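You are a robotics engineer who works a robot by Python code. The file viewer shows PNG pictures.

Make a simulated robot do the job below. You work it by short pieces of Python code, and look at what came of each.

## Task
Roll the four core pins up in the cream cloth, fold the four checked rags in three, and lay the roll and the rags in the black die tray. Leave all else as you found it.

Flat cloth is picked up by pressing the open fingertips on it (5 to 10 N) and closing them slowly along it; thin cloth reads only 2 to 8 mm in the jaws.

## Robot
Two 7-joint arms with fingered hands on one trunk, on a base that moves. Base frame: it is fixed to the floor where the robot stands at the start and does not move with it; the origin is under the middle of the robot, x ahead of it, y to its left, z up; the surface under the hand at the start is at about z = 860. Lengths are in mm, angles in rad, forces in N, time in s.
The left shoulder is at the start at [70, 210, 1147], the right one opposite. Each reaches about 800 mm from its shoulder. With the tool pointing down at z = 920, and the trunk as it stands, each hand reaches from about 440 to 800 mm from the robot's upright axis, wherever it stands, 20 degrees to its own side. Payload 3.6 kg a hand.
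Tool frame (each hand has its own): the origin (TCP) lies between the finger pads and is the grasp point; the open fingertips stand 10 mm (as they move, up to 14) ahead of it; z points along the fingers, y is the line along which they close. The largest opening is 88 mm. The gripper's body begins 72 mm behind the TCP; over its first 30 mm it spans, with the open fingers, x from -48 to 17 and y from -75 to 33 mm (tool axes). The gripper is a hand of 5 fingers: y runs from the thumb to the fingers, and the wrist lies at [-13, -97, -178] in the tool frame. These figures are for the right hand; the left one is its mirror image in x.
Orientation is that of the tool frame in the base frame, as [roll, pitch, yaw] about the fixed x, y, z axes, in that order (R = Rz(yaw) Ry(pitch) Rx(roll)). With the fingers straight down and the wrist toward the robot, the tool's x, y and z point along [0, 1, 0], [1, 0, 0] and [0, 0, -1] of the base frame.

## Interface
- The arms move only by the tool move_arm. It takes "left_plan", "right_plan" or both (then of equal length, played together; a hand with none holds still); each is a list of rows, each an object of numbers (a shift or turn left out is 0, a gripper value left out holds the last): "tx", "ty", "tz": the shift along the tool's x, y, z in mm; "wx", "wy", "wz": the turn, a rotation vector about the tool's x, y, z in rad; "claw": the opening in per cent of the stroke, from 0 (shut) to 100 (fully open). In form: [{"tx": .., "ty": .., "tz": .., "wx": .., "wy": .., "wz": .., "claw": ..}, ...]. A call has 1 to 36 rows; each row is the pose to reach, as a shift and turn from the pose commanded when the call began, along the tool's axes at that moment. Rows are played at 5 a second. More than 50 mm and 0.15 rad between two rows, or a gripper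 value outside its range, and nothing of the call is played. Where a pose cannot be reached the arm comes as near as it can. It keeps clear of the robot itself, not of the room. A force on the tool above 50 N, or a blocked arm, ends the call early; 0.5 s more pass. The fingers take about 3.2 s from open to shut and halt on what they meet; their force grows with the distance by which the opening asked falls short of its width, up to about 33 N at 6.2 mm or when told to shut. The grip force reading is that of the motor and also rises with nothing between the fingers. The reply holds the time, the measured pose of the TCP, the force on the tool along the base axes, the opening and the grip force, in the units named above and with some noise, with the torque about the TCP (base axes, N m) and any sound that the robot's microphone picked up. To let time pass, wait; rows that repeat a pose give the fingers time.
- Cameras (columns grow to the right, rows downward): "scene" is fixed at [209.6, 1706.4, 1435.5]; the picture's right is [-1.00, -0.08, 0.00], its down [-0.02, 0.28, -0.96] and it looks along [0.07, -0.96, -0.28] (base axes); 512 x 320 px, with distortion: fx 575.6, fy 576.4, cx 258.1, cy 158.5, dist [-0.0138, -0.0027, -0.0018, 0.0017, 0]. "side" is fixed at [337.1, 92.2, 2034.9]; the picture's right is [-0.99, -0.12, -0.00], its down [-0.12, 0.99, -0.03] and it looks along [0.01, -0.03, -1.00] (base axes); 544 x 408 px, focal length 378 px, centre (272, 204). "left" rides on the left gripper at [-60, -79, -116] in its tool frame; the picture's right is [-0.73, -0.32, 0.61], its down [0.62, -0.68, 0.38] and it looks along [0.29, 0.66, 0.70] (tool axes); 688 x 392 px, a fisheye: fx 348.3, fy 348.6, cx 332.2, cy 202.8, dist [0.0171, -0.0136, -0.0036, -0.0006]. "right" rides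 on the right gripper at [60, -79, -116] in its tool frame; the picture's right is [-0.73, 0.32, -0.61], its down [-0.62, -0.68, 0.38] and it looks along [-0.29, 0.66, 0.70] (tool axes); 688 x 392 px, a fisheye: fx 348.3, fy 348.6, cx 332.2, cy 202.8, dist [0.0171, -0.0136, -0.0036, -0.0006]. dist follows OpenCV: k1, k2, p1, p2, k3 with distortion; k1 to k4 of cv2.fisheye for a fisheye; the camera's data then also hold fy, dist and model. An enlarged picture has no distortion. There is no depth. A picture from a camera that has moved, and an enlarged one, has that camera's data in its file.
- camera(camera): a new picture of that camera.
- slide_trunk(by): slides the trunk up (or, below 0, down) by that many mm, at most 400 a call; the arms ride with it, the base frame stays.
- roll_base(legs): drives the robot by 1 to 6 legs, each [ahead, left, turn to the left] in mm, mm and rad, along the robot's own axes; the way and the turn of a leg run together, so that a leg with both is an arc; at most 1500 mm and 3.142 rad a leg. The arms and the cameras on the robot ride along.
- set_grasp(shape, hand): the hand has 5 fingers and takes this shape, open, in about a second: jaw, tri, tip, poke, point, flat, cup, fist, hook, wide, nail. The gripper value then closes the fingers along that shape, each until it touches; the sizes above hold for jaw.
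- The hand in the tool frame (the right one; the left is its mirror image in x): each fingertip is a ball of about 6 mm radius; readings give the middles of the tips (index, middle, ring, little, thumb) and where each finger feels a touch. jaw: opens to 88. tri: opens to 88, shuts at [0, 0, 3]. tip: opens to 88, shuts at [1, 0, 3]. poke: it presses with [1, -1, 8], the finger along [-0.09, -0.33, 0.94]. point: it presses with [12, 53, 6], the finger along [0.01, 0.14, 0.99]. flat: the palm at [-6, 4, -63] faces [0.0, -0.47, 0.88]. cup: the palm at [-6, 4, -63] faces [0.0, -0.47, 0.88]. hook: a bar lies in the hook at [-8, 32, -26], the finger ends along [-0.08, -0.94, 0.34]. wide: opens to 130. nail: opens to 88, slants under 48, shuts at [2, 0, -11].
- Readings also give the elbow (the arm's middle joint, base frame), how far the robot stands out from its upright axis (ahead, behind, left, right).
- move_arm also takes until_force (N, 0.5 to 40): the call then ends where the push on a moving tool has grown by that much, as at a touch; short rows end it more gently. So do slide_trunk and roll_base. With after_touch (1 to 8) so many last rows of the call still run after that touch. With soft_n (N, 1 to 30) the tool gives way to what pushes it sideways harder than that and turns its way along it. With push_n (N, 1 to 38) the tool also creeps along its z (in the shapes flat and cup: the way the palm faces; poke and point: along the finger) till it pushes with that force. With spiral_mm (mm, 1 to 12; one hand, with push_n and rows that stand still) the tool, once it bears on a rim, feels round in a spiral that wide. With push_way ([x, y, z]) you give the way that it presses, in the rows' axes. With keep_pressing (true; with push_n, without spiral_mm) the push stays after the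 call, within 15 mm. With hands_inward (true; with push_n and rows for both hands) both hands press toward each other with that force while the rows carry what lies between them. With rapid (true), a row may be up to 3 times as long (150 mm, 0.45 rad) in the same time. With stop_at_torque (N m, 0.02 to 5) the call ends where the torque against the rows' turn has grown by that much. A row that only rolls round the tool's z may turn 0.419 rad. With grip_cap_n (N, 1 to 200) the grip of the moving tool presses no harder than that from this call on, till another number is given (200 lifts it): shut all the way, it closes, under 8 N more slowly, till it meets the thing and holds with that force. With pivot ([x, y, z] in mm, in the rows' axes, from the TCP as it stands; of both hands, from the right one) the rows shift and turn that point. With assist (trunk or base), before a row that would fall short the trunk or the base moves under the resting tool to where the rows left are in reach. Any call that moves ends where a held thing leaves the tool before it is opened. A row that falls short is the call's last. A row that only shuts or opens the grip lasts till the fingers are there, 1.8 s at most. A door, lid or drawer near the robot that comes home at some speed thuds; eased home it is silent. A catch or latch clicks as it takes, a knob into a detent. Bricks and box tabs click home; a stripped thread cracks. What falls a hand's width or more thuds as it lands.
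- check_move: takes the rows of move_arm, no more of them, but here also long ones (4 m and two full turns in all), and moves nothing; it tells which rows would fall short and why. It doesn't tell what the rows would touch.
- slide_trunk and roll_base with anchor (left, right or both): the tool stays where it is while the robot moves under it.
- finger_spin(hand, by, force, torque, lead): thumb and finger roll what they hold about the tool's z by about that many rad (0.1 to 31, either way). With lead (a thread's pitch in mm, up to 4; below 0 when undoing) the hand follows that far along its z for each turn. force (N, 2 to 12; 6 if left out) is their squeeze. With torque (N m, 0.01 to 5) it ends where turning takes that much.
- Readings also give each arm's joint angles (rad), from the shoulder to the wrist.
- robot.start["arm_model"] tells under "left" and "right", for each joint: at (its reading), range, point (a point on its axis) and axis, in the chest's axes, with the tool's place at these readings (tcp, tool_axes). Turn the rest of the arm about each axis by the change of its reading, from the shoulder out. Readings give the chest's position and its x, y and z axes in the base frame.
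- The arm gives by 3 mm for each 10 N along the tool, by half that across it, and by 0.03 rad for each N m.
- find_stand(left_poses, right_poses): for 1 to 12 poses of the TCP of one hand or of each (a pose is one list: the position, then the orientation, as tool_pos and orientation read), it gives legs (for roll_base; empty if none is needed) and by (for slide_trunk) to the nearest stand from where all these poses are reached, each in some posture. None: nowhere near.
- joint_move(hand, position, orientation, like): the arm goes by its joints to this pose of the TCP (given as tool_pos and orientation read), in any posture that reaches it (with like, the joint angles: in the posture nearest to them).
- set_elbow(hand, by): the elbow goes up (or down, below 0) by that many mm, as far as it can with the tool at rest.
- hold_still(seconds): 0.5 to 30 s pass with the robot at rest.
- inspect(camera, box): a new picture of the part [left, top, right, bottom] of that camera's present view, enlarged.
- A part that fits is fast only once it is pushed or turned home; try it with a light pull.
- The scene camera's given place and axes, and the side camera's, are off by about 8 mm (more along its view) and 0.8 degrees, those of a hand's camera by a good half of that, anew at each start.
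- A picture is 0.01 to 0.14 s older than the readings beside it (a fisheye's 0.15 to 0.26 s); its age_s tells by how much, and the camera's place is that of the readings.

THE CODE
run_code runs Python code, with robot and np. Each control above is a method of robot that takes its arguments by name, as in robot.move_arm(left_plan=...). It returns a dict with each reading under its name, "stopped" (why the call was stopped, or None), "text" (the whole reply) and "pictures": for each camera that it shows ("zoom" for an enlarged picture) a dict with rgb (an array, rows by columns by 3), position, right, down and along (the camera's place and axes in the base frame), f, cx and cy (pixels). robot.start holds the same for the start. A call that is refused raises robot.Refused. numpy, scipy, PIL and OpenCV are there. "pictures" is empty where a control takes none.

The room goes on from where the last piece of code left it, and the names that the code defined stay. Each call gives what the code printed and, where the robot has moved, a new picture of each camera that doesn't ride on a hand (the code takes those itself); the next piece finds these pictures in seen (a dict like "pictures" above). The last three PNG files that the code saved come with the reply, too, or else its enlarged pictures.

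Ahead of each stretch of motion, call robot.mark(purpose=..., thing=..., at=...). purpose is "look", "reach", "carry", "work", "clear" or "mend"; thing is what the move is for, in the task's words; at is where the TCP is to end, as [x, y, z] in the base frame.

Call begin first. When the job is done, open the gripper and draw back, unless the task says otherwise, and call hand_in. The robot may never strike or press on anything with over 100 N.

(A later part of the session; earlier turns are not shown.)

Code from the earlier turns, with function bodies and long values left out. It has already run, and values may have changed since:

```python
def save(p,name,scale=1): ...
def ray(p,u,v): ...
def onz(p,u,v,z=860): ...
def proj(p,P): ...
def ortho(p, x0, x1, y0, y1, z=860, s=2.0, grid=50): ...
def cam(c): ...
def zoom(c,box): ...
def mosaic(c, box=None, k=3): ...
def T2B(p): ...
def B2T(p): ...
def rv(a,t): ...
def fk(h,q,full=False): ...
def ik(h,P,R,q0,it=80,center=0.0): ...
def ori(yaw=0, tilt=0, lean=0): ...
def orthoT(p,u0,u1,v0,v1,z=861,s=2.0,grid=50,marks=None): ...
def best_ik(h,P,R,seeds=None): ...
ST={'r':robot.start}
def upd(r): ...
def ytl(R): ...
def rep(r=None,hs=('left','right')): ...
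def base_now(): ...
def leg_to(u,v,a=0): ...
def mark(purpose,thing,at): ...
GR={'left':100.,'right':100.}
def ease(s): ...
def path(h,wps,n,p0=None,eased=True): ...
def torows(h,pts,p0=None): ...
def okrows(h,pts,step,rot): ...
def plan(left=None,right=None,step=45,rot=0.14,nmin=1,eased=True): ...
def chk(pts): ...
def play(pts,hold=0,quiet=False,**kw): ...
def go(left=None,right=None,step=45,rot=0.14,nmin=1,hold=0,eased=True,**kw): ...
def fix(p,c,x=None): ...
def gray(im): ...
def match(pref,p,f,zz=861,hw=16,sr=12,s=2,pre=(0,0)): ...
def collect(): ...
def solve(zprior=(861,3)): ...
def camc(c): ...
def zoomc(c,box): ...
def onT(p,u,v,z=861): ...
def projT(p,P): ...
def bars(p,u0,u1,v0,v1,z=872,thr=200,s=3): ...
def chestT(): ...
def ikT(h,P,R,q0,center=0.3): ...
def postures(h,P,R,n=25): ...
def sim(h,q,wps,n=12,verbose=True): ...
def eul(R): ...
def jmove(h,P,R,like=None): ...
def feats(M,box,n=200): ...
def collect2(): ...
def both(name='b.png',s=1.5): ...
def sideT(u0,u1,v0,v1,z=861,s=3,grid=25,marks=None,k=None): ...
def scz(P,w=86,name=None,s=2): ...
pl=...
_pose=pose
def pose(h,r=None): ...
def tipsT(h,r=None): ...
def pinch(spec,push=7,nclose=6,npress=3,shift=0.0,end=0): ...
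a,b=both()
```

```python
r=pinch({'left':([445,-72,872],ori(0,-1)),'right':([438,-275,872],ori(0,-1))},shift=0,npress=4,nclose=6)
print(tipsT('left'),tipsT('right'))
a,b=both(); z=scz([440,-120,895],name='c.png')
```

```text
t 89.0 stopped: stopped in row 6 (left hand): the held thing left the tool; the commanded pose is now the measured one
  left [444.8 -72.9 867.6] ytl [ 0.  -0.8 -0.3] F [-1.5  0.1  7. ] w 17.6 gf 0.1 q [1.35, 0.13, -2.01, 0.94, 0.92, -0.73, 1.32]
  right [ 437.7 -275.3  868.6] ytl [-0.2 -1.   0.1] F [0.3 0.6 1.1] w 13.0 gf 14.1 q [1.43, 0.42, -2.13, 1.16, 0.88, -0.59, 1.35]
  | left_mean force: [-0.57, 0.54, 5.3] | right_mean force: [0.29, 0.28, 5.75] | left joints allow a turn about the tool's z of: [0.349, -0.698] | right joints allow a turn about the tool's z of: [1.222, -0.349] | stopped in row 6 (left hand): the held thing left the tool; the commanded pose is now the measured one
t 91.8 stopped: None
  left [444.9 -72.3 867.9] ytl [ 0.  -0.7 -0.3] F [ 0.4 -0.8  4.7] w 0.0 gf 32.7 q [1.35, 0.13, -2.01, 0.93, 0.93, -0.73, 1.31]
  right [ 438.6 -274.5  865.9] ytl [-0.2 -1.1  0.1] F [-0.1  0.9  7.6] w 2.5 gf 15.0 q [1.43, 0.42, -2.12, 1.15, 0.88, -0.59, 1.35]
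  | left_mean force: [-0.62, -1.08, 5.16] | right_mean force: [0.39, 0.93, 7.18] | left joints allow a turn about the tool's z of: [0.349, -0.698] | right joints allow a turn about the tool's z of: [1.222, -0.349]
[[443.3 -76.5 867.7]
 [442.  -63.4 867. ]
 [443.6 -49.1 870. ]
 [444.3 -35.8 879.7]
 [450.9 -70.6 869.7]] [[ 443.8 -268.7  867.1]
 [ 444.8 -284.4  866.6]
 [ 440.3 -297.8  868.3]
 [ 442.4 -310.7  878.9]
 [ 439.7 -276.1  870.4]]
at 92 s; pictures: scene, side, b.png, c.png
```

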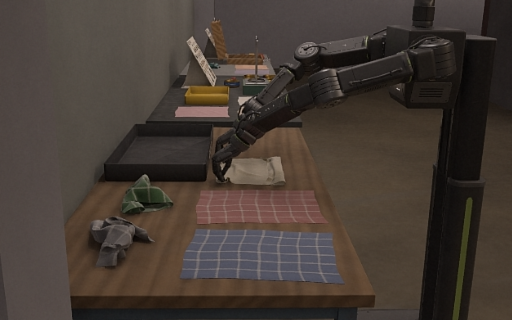

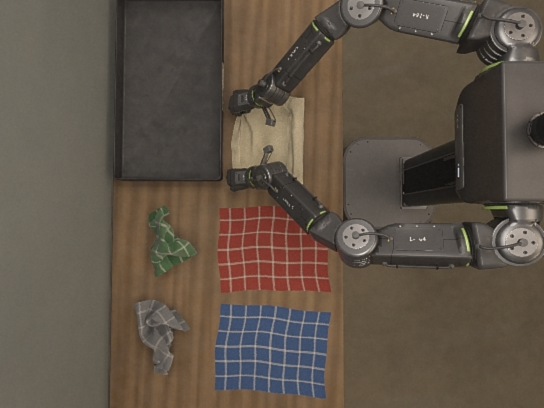

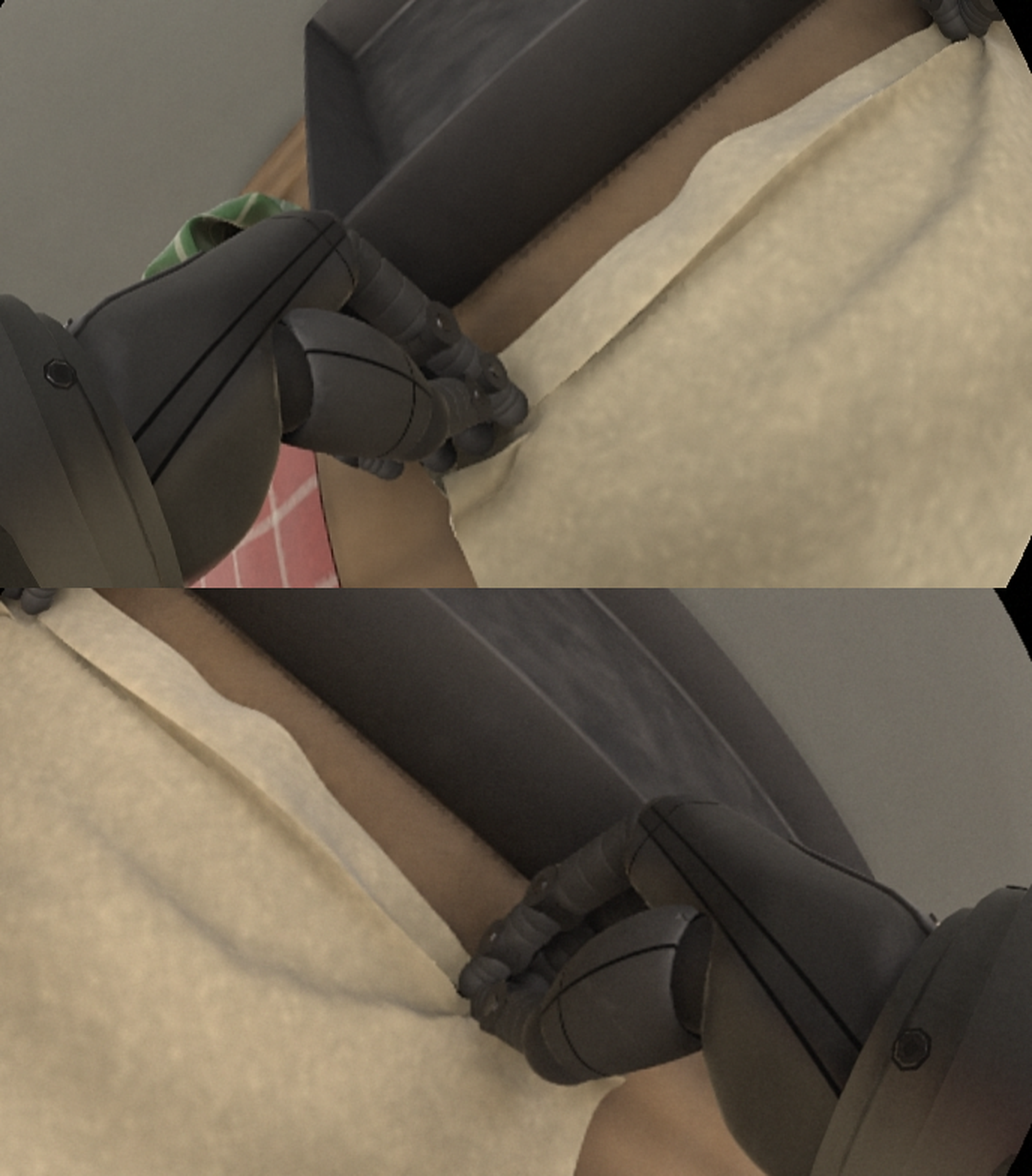

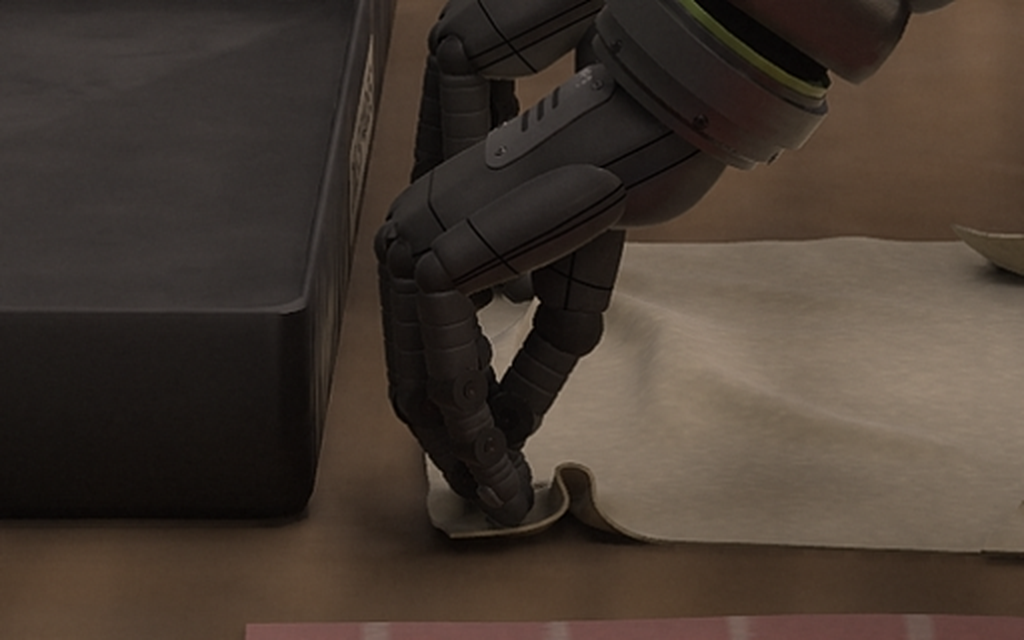

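```python
mark('work','cream cloth',[425,-72,902])
r=go(left=[([427,-72,902],ori(0,-2))],right=[([422,-275,902],ori(0,-2))],step=14)
print(tipsT('left'),tipsT('right'))
a,b=both(); z=scz([420,-120,895],name='c.png')
```

```text
t 93.5 stopped: None
  left [427.2 -71.6 901.5] ytl [ 0.  -1.8 -0.3] F [-0.4  0.3 -0.1] w 0.0 gf 3.3 q [1.43, 0.23, -2.0, 1.18, 0.83, -0.83, 1.44]
  right [ 421.7 -275.2  902.2] ytl [-0.2 -1.9  0.1] F [1.1 0.5 0.2] w 0.4 gf 14.9 q [1.5, 0.52, -2.1, 1.36, 0.8, -0.7, 1.42]
  | left joints allow a turn about the tool's z of: [0.524, -1.047] | right joints allow a turn about the tool's z of: [1.571, -0.349]
[[428.  -78.8 901.1]
 [423.5 -62.6 903. ]
 [428.4 -48.3 901.4]
 [430.4 -36.3 911.5]
 [436.8 -71.1 902.5]] [[ 427.6 -270.8  900. ]
 [ 427.1 -286.   898.7]
 [ 422.6 -297.4  902.2]
 [ 423.  -310.7  911.9]
 [ 424.2 -275.9  902.8]]
at 96 s; pictures: scene, side, b.png, c.png
```

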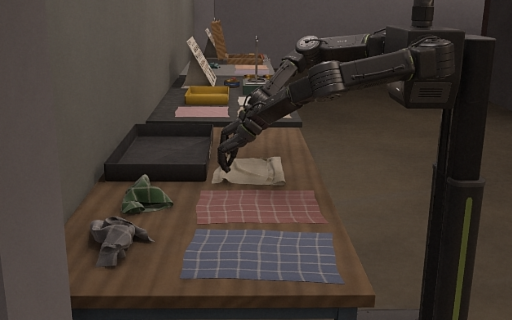

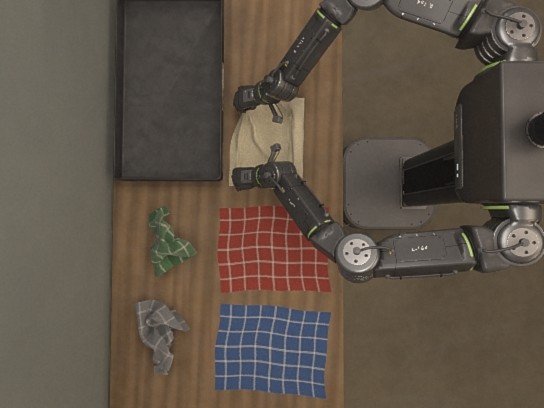

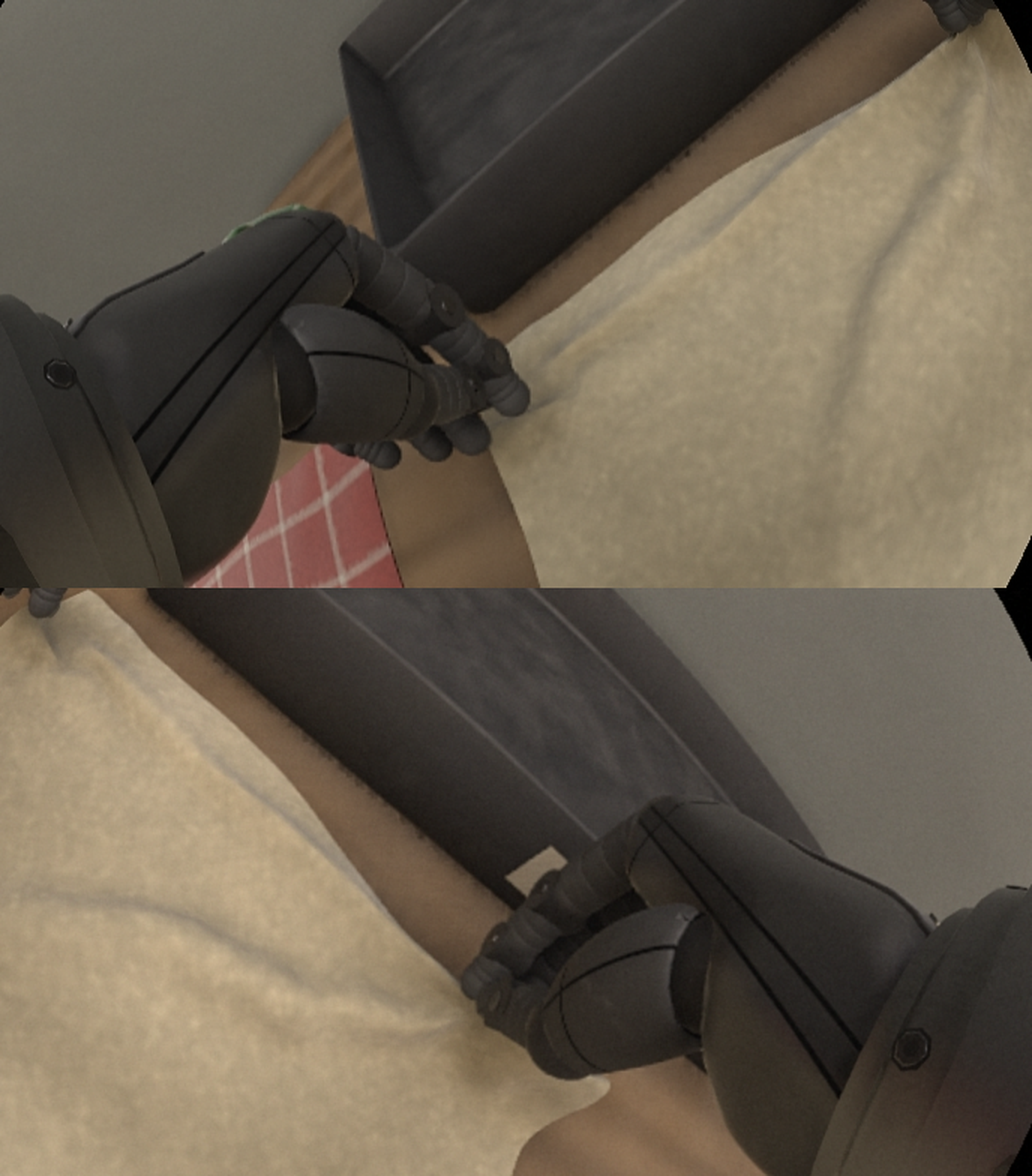

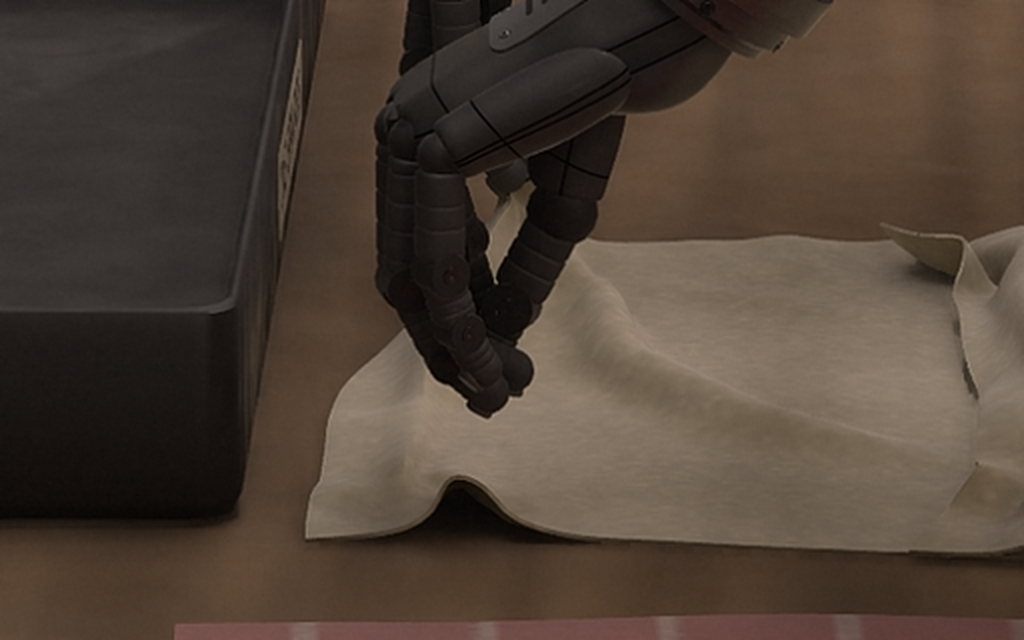

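```python
save(np.hstack([orthoT(a,340,520,-200,0,862,4,10),sideT(340,520,-200,0,862,4,10)]),'a.png')
```

```text
at 97 s; pictures: a.png
```

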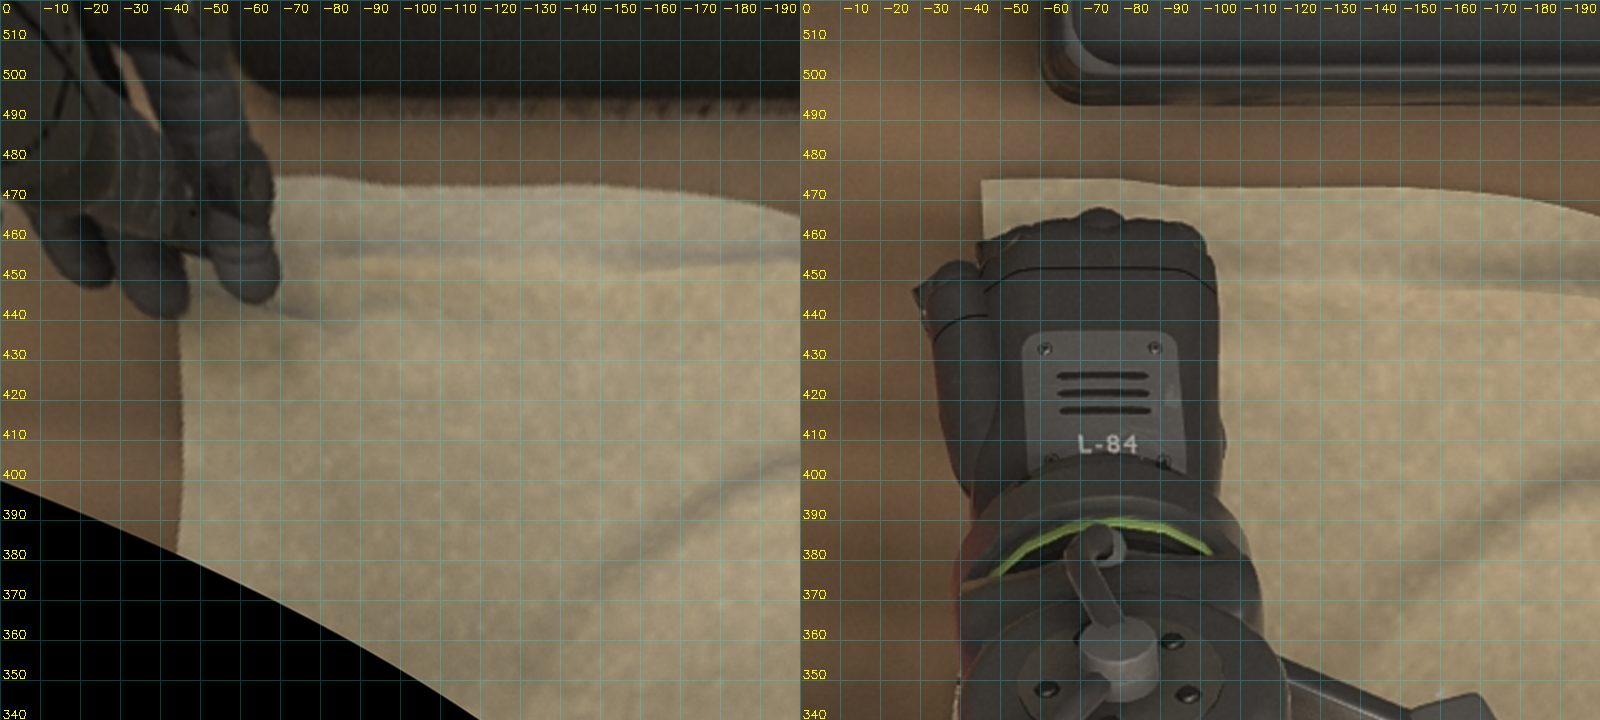

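```python
def pinch(spec,push=6,npress=4,cap=14,end=0):
    pts={h:[(np.array(P,float),R,GR[h])]*npress+[(np.array(P,float),R,end)]*2 for h,(P,R) in spec.items()}
    r=play(pts,hold=2,push_n=push,grip_cap_n=cap)
    for i in range(2):
        if r['stopped'] is None: break
        r=upd(robot.move_arm(**{h+'_plan':[{'claw':end}]*3 for h in spec},push_n=push)); rep(r,tuple(spec))
    return r
mark('mend','cream cloth',[445,-82,870])
go(left=[([436,-77,897],ori(0,-1),25),([445,-82,877],ori(0,-1),34)],nmin=4,hold=1,quiet=True,grip_cap_n=14)
r=pinch({'left':([445,-82,872],ori(0,-1))})
print(tipsT('left'))
a,b=both(); z=scz([440,-120,895],name='c.png')
```

```text
t 101.6 stopped: None
  left [445.  -81.3 868.5] ytl [ 0.  -1.  -0.1] F [-2.6 -0.2  5.2] w 0.0 gf 13.2 q [1.33, 0.11, -1.98, 0.92, 0.9, -0.75, 1.31]
  | left_mean force: [-1.42, -0.31, 5.89] | right_mean force: [1.06, 0.2, -0.01] | left joints allow a turn about the tool's z of: [0.349, -0.698]
[[445.9 -87.4 867.6]
 [446.5 -72.7 868.6]
 [443.5 -58.7 870.6]
 [444.7 -45.7 881.1]
 [435.9 -80.1 867.3]]
at 102 s; pictures: scene, side, b.png, c.png
```

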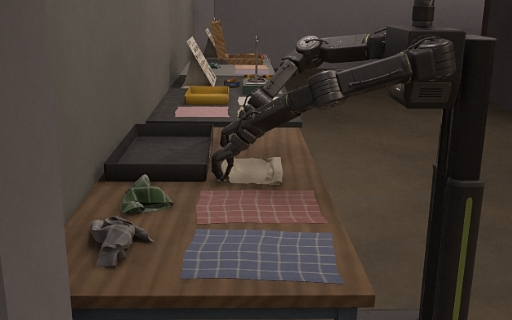

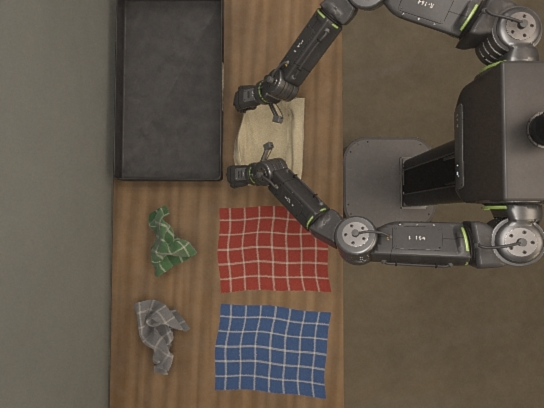

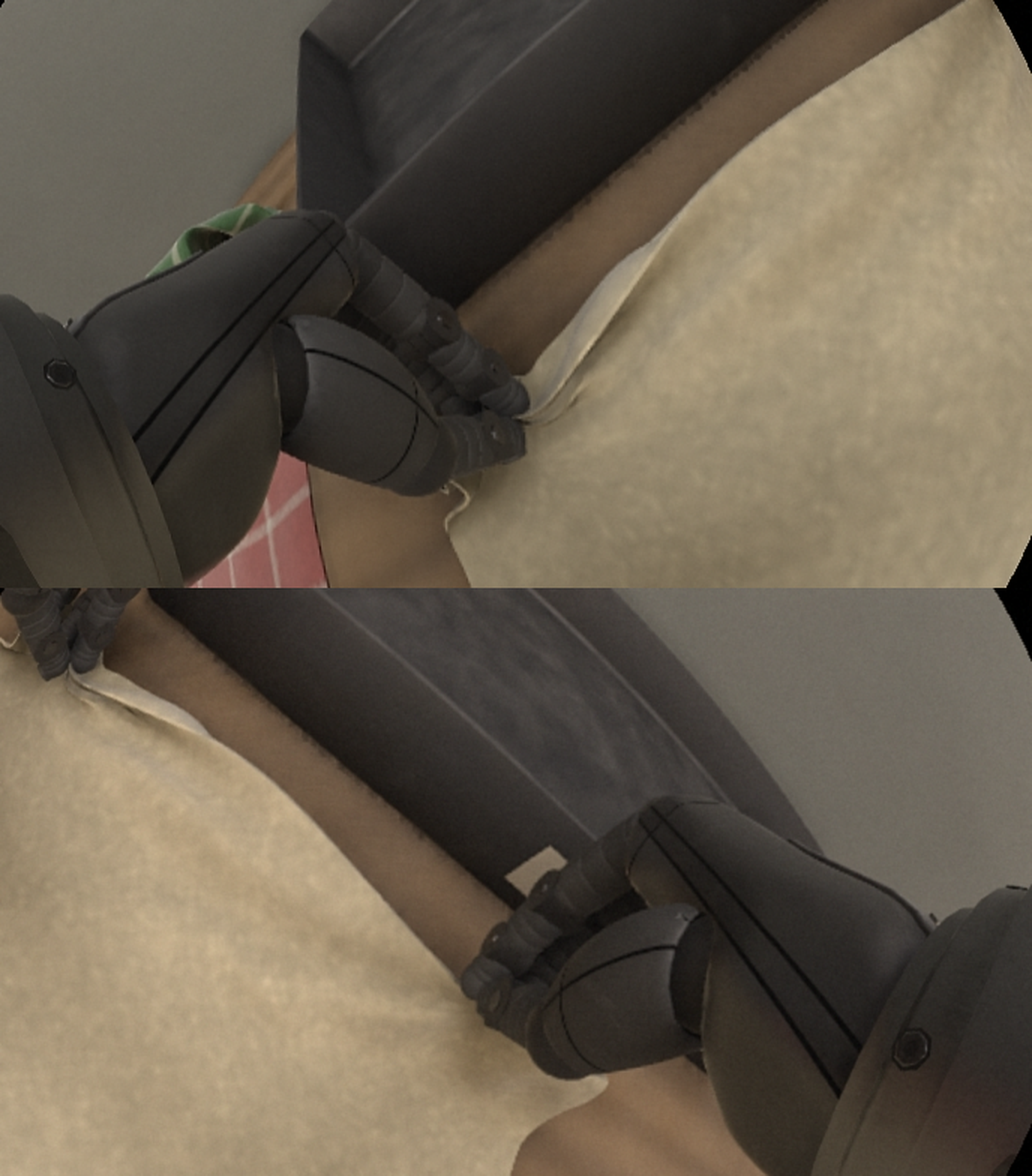

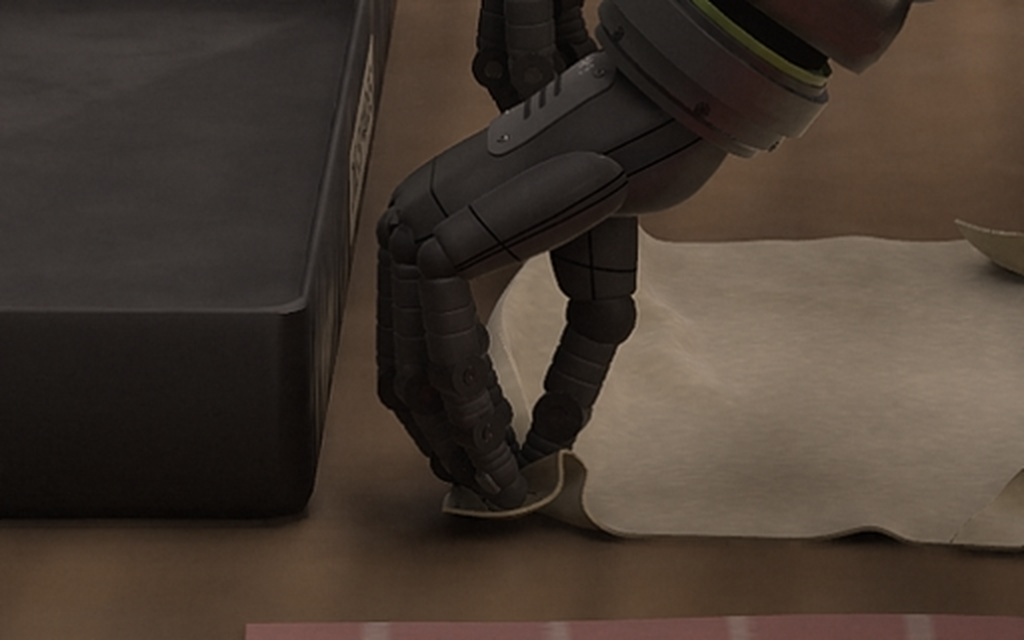

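```python
mark('work','cream cloth',[400,-74,925])
r=go(left=[([428,-78,898],ori(0,-2)),([400,-73,925],ori(0,-4))],right=[([396,-272,925],ori(0,-4))],step=18)
print(tipsT('left'),tipsT('right'))
a,b=both(); z=scz([370,-120,900],110,name='c.png')
```

```text
t 103.1 stopped: None
  left [399.6 -72.8 925.6] ytl [ 0.  -4.  -0.1] F [-0.2 -0.6 -0.3] w 0.0 gf 14.1 q [1.46, 0.31, -1.97, 1.41, 0.72, -0.96, 1.56]
  right [ 396.3 -272.2  924.6] ytl [ 0.  -3.8 -0. ] F [0.7 1.3 0.2] w 0.4 gf 14.8 q [1.55, 0.6, -2.1, 1.56, 0.69, -0.79, 1.53]
  | left joints allow a turn about the tool's z of: [0.698, -1.396] | right joints allow a turn about the tool's z of: [1.745, -0.524]
[[400.8 -78.8 922.7]
 [401.5 -62.7 922.7]
 [398.2 -50.2 925.6]
 [398.8 -37.2 936.1]
 [392.1 -71.4 922.5]] [[ 402.3 -267.8  922.6]
 [ 401.9 -283.   921.3]
 [ 397.2 -294.4  924.7]
 [ 397.4 -307.7  934.4]
 [ 398.8 -272.9  925.3]]
at 103 s; pictures: scene, side, b.png, c.png
```

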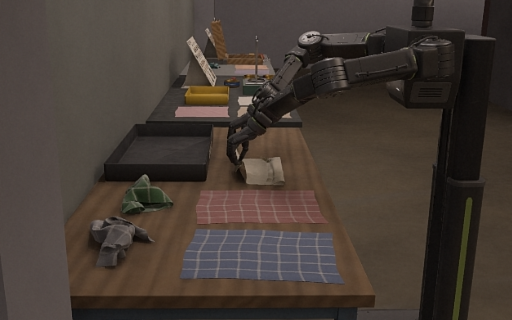

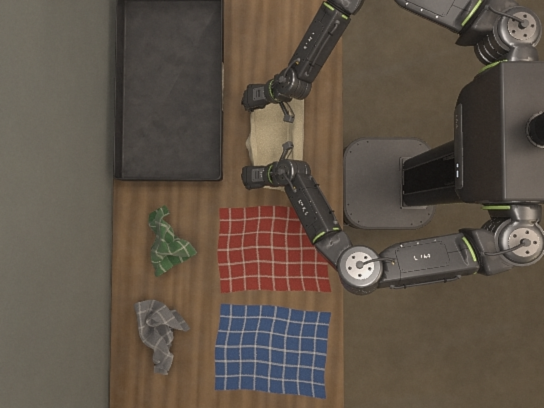

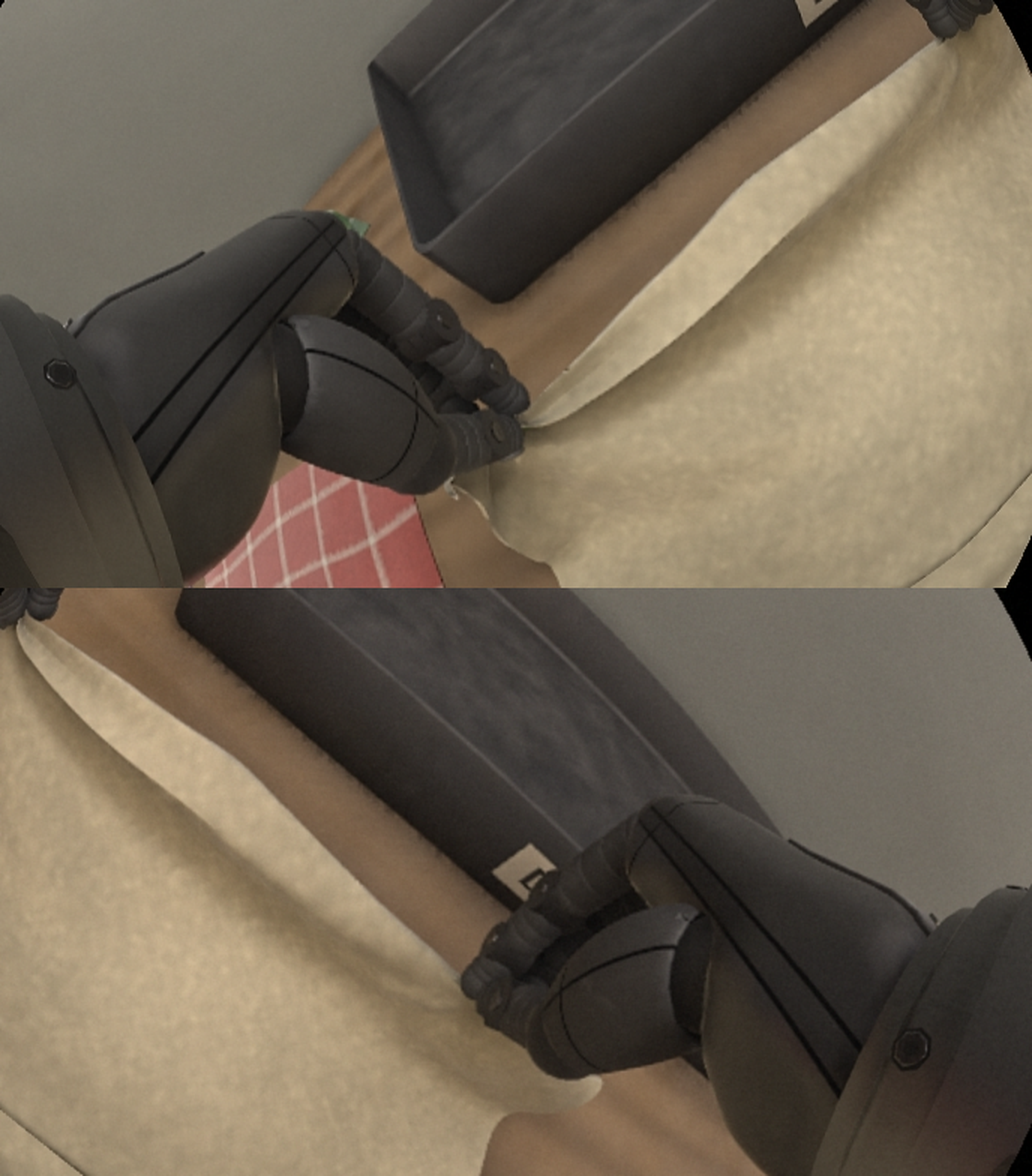

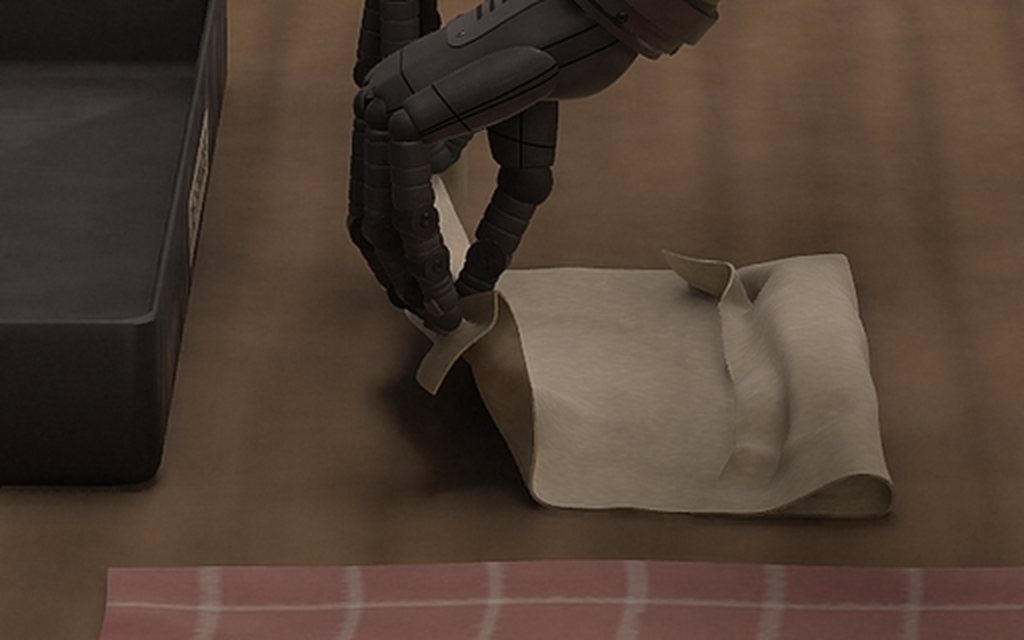

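```python
mark('work','cream cloth',[165,-72,925])
wl=[([330,-72,972],ori(-3,-6)),([250,-72,975],ori(-8,-8)),([168,-72,925],ori(-14,-10))]
wr=[([328,-272,972],ori(3,-6)),([248,-272,975],ori(8,-8)),([166,-272,925],ori(14,-10))]
pl=plan(left=wl,right=wr,step=32); c=chk(pl)
if 'every row' in c['text']:
    r=play(pl)
    a,b=both(); z=scz([230,-120,900],110,name='c.png'); save(sideT(110,330,-350,0,880,4,25),'a.png')
```

```text
check: every row is in reach
left fingertips at the last pose, as now bent (base frame): [[175.0, -58.0, 921.0], [178.0, -42.0, 922.0], [177.0, -29.0, 924.0], [178.0, -16.0, 934.0], [168.0, -50.0, 921.0]]
right fingertips at the last pose, as now bent (base frame): [[200.0, -245.0, 922.0], [206.0, -259.0, 922.0], [206.0, -273.0, 925.0], [210.0, -285.0, 935.0], [200.0, -252.0, 926.0]]
t 106.1 stopped: None
  left [167.4 -72.2 924.7] ytl [-14.1  -9.8   0.2] F [ 0.6 -1.8 -0.5] w 0.0 gf 13.8 q [1.43, 0.49, -2.19, 2.31, 0.16, -1.42, 1.97]
  right [ 165.9 -272.8  924.7] ytl [ 14.2 -10.   -0.2] F [ 0.3  0.9 -0.3] w 0.4 gf 14.8 q [1.33, 1.05, -2.15, 2.42, -0.04, -1.13, 1.69]
  | left joints allow a turn about the tool's z of: [5.061, 0.0] | right joints allow a turn about the tool's z of: [0.175, -0.873]
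at 106 s; pictures: scene, side, b.png, c.png, a.png
```

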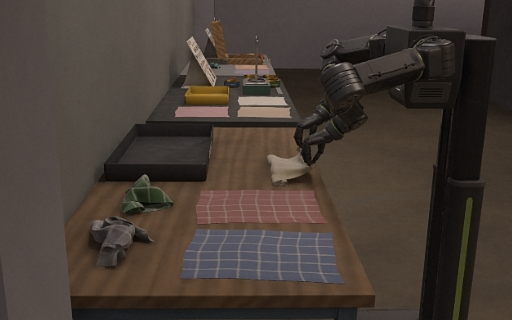

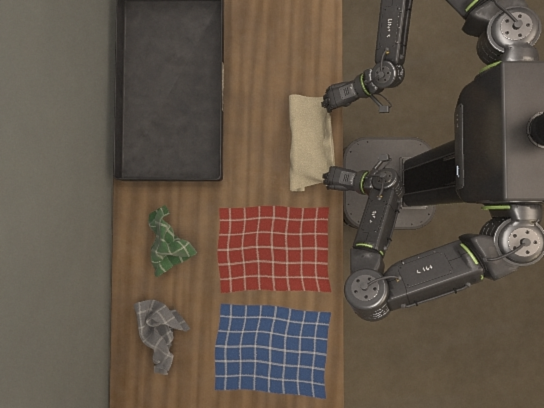

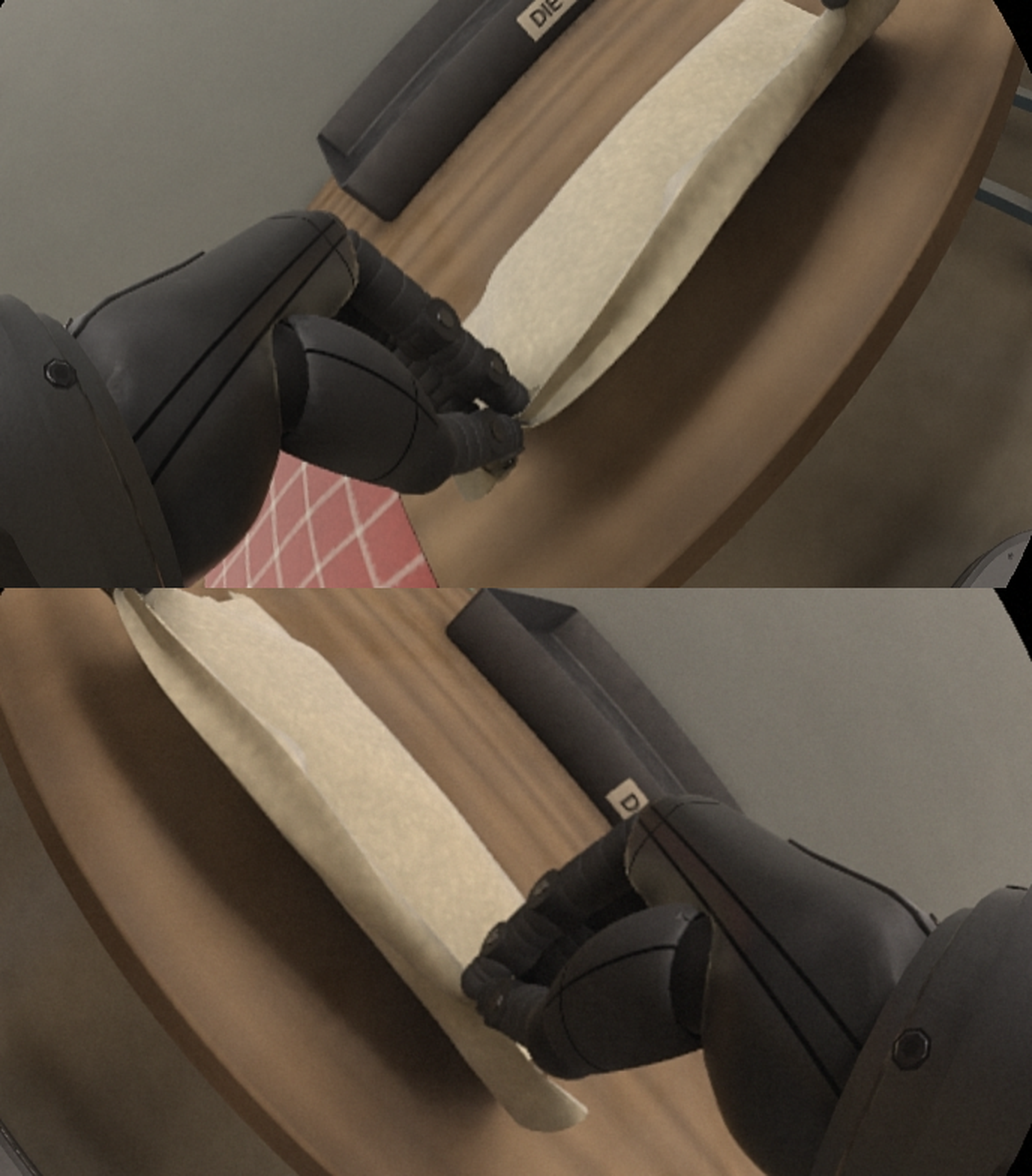

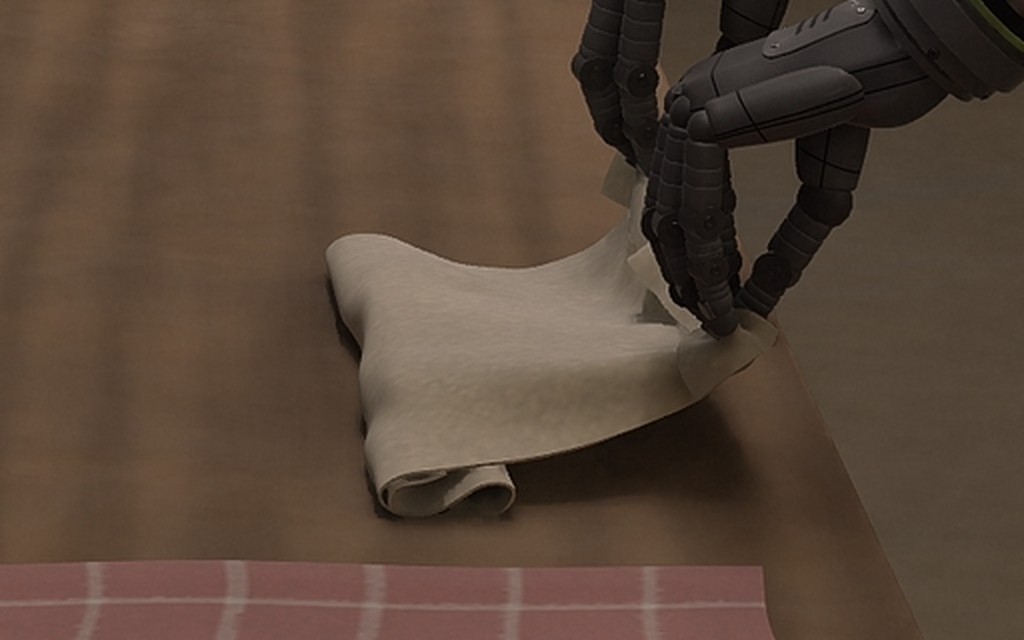

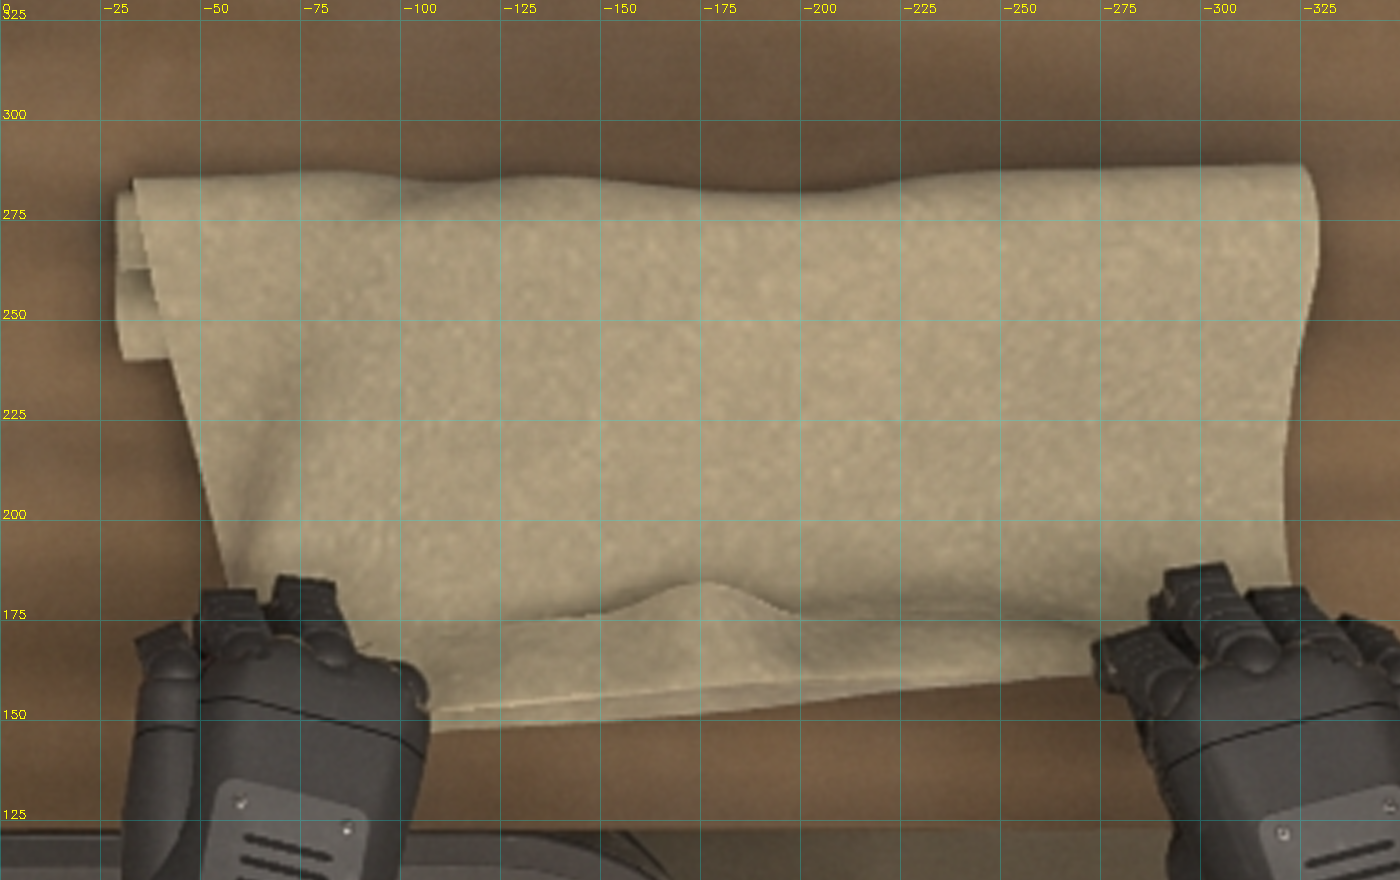

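```python
mark('work','cream cloth',[158,-72,877])
pl=plan(left=[([156,-72,877],ori(-16,-10))],right=[([158,-272,877],ori(16,-10))],step=16); c=chk(pl)
if 'every row' in c['text']:
    play(pl,quiet=True)
    mark('clear','cream cloth',[150,-72,920])
    go(left=[([156,-72,877],ori(-16,-10),22)],right=[([158,-272,877],ori(16,-10),22)],hold=1,quiet=True)
    z=scz([200,-120,880],86,name='b.png')
    r=go(left=[([150,-70,895],ori(-16,-6),24),([175,-30,935],ori(-20,0),30)],right=[([152,-272,895],ori(16,-6),24),([190,-250,935],ori(10,0),50)],step=20,hold=1)
    z=scz([200,-120,880],86,name='c.png'); save(sideT(110,330,-350,0,870,4,25),'a.png')
```

```text
check: every row is in reach
left fingertips at the last pose, as now bent (base frame): [[163.0, -59.0, 874.0], [167.0, -43.0, 874.0], [167.0, -30.0, 876.0], [168.0, -17.0, 886.0], [157.0, -51.0, 873.0]]
right fingertips at the last pose, as now bent (base frame): [[192.0, -245.0, 875.0], [199.0, -259.0, 875.0], [199.0, -273.0, 877.0], [203.0, -285.0, 887.0], [192.0, -252.0, 878.0]]
t 110.5 stopped: None
  left [175.  -29.8 935.7] ytl [-19.6  -0.3   0. ] F [-0.4  0.2  0.8] w 28.3 gf 0.1 q [1.56, 0.69, -2.19, 2.33, 0.39, -1.13, 1.72]
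  right [ 190.3 -249.9  935.3] ytl [9.8 0.2 0.1] F [-0.2  0.5 -0.2] w 41.5 gf 0.1 q [1.45, 0.9, -2.06, 2.33, 0.4, -1.17, 1.63]
  | left joints allow a turn about the tool's z of: [0.873, -1.396] | right joints allow a turn about the tool's z of: [1.396, -0.873]
at 110 s; pictures: scene, side, b.png, c.png, a.png
```

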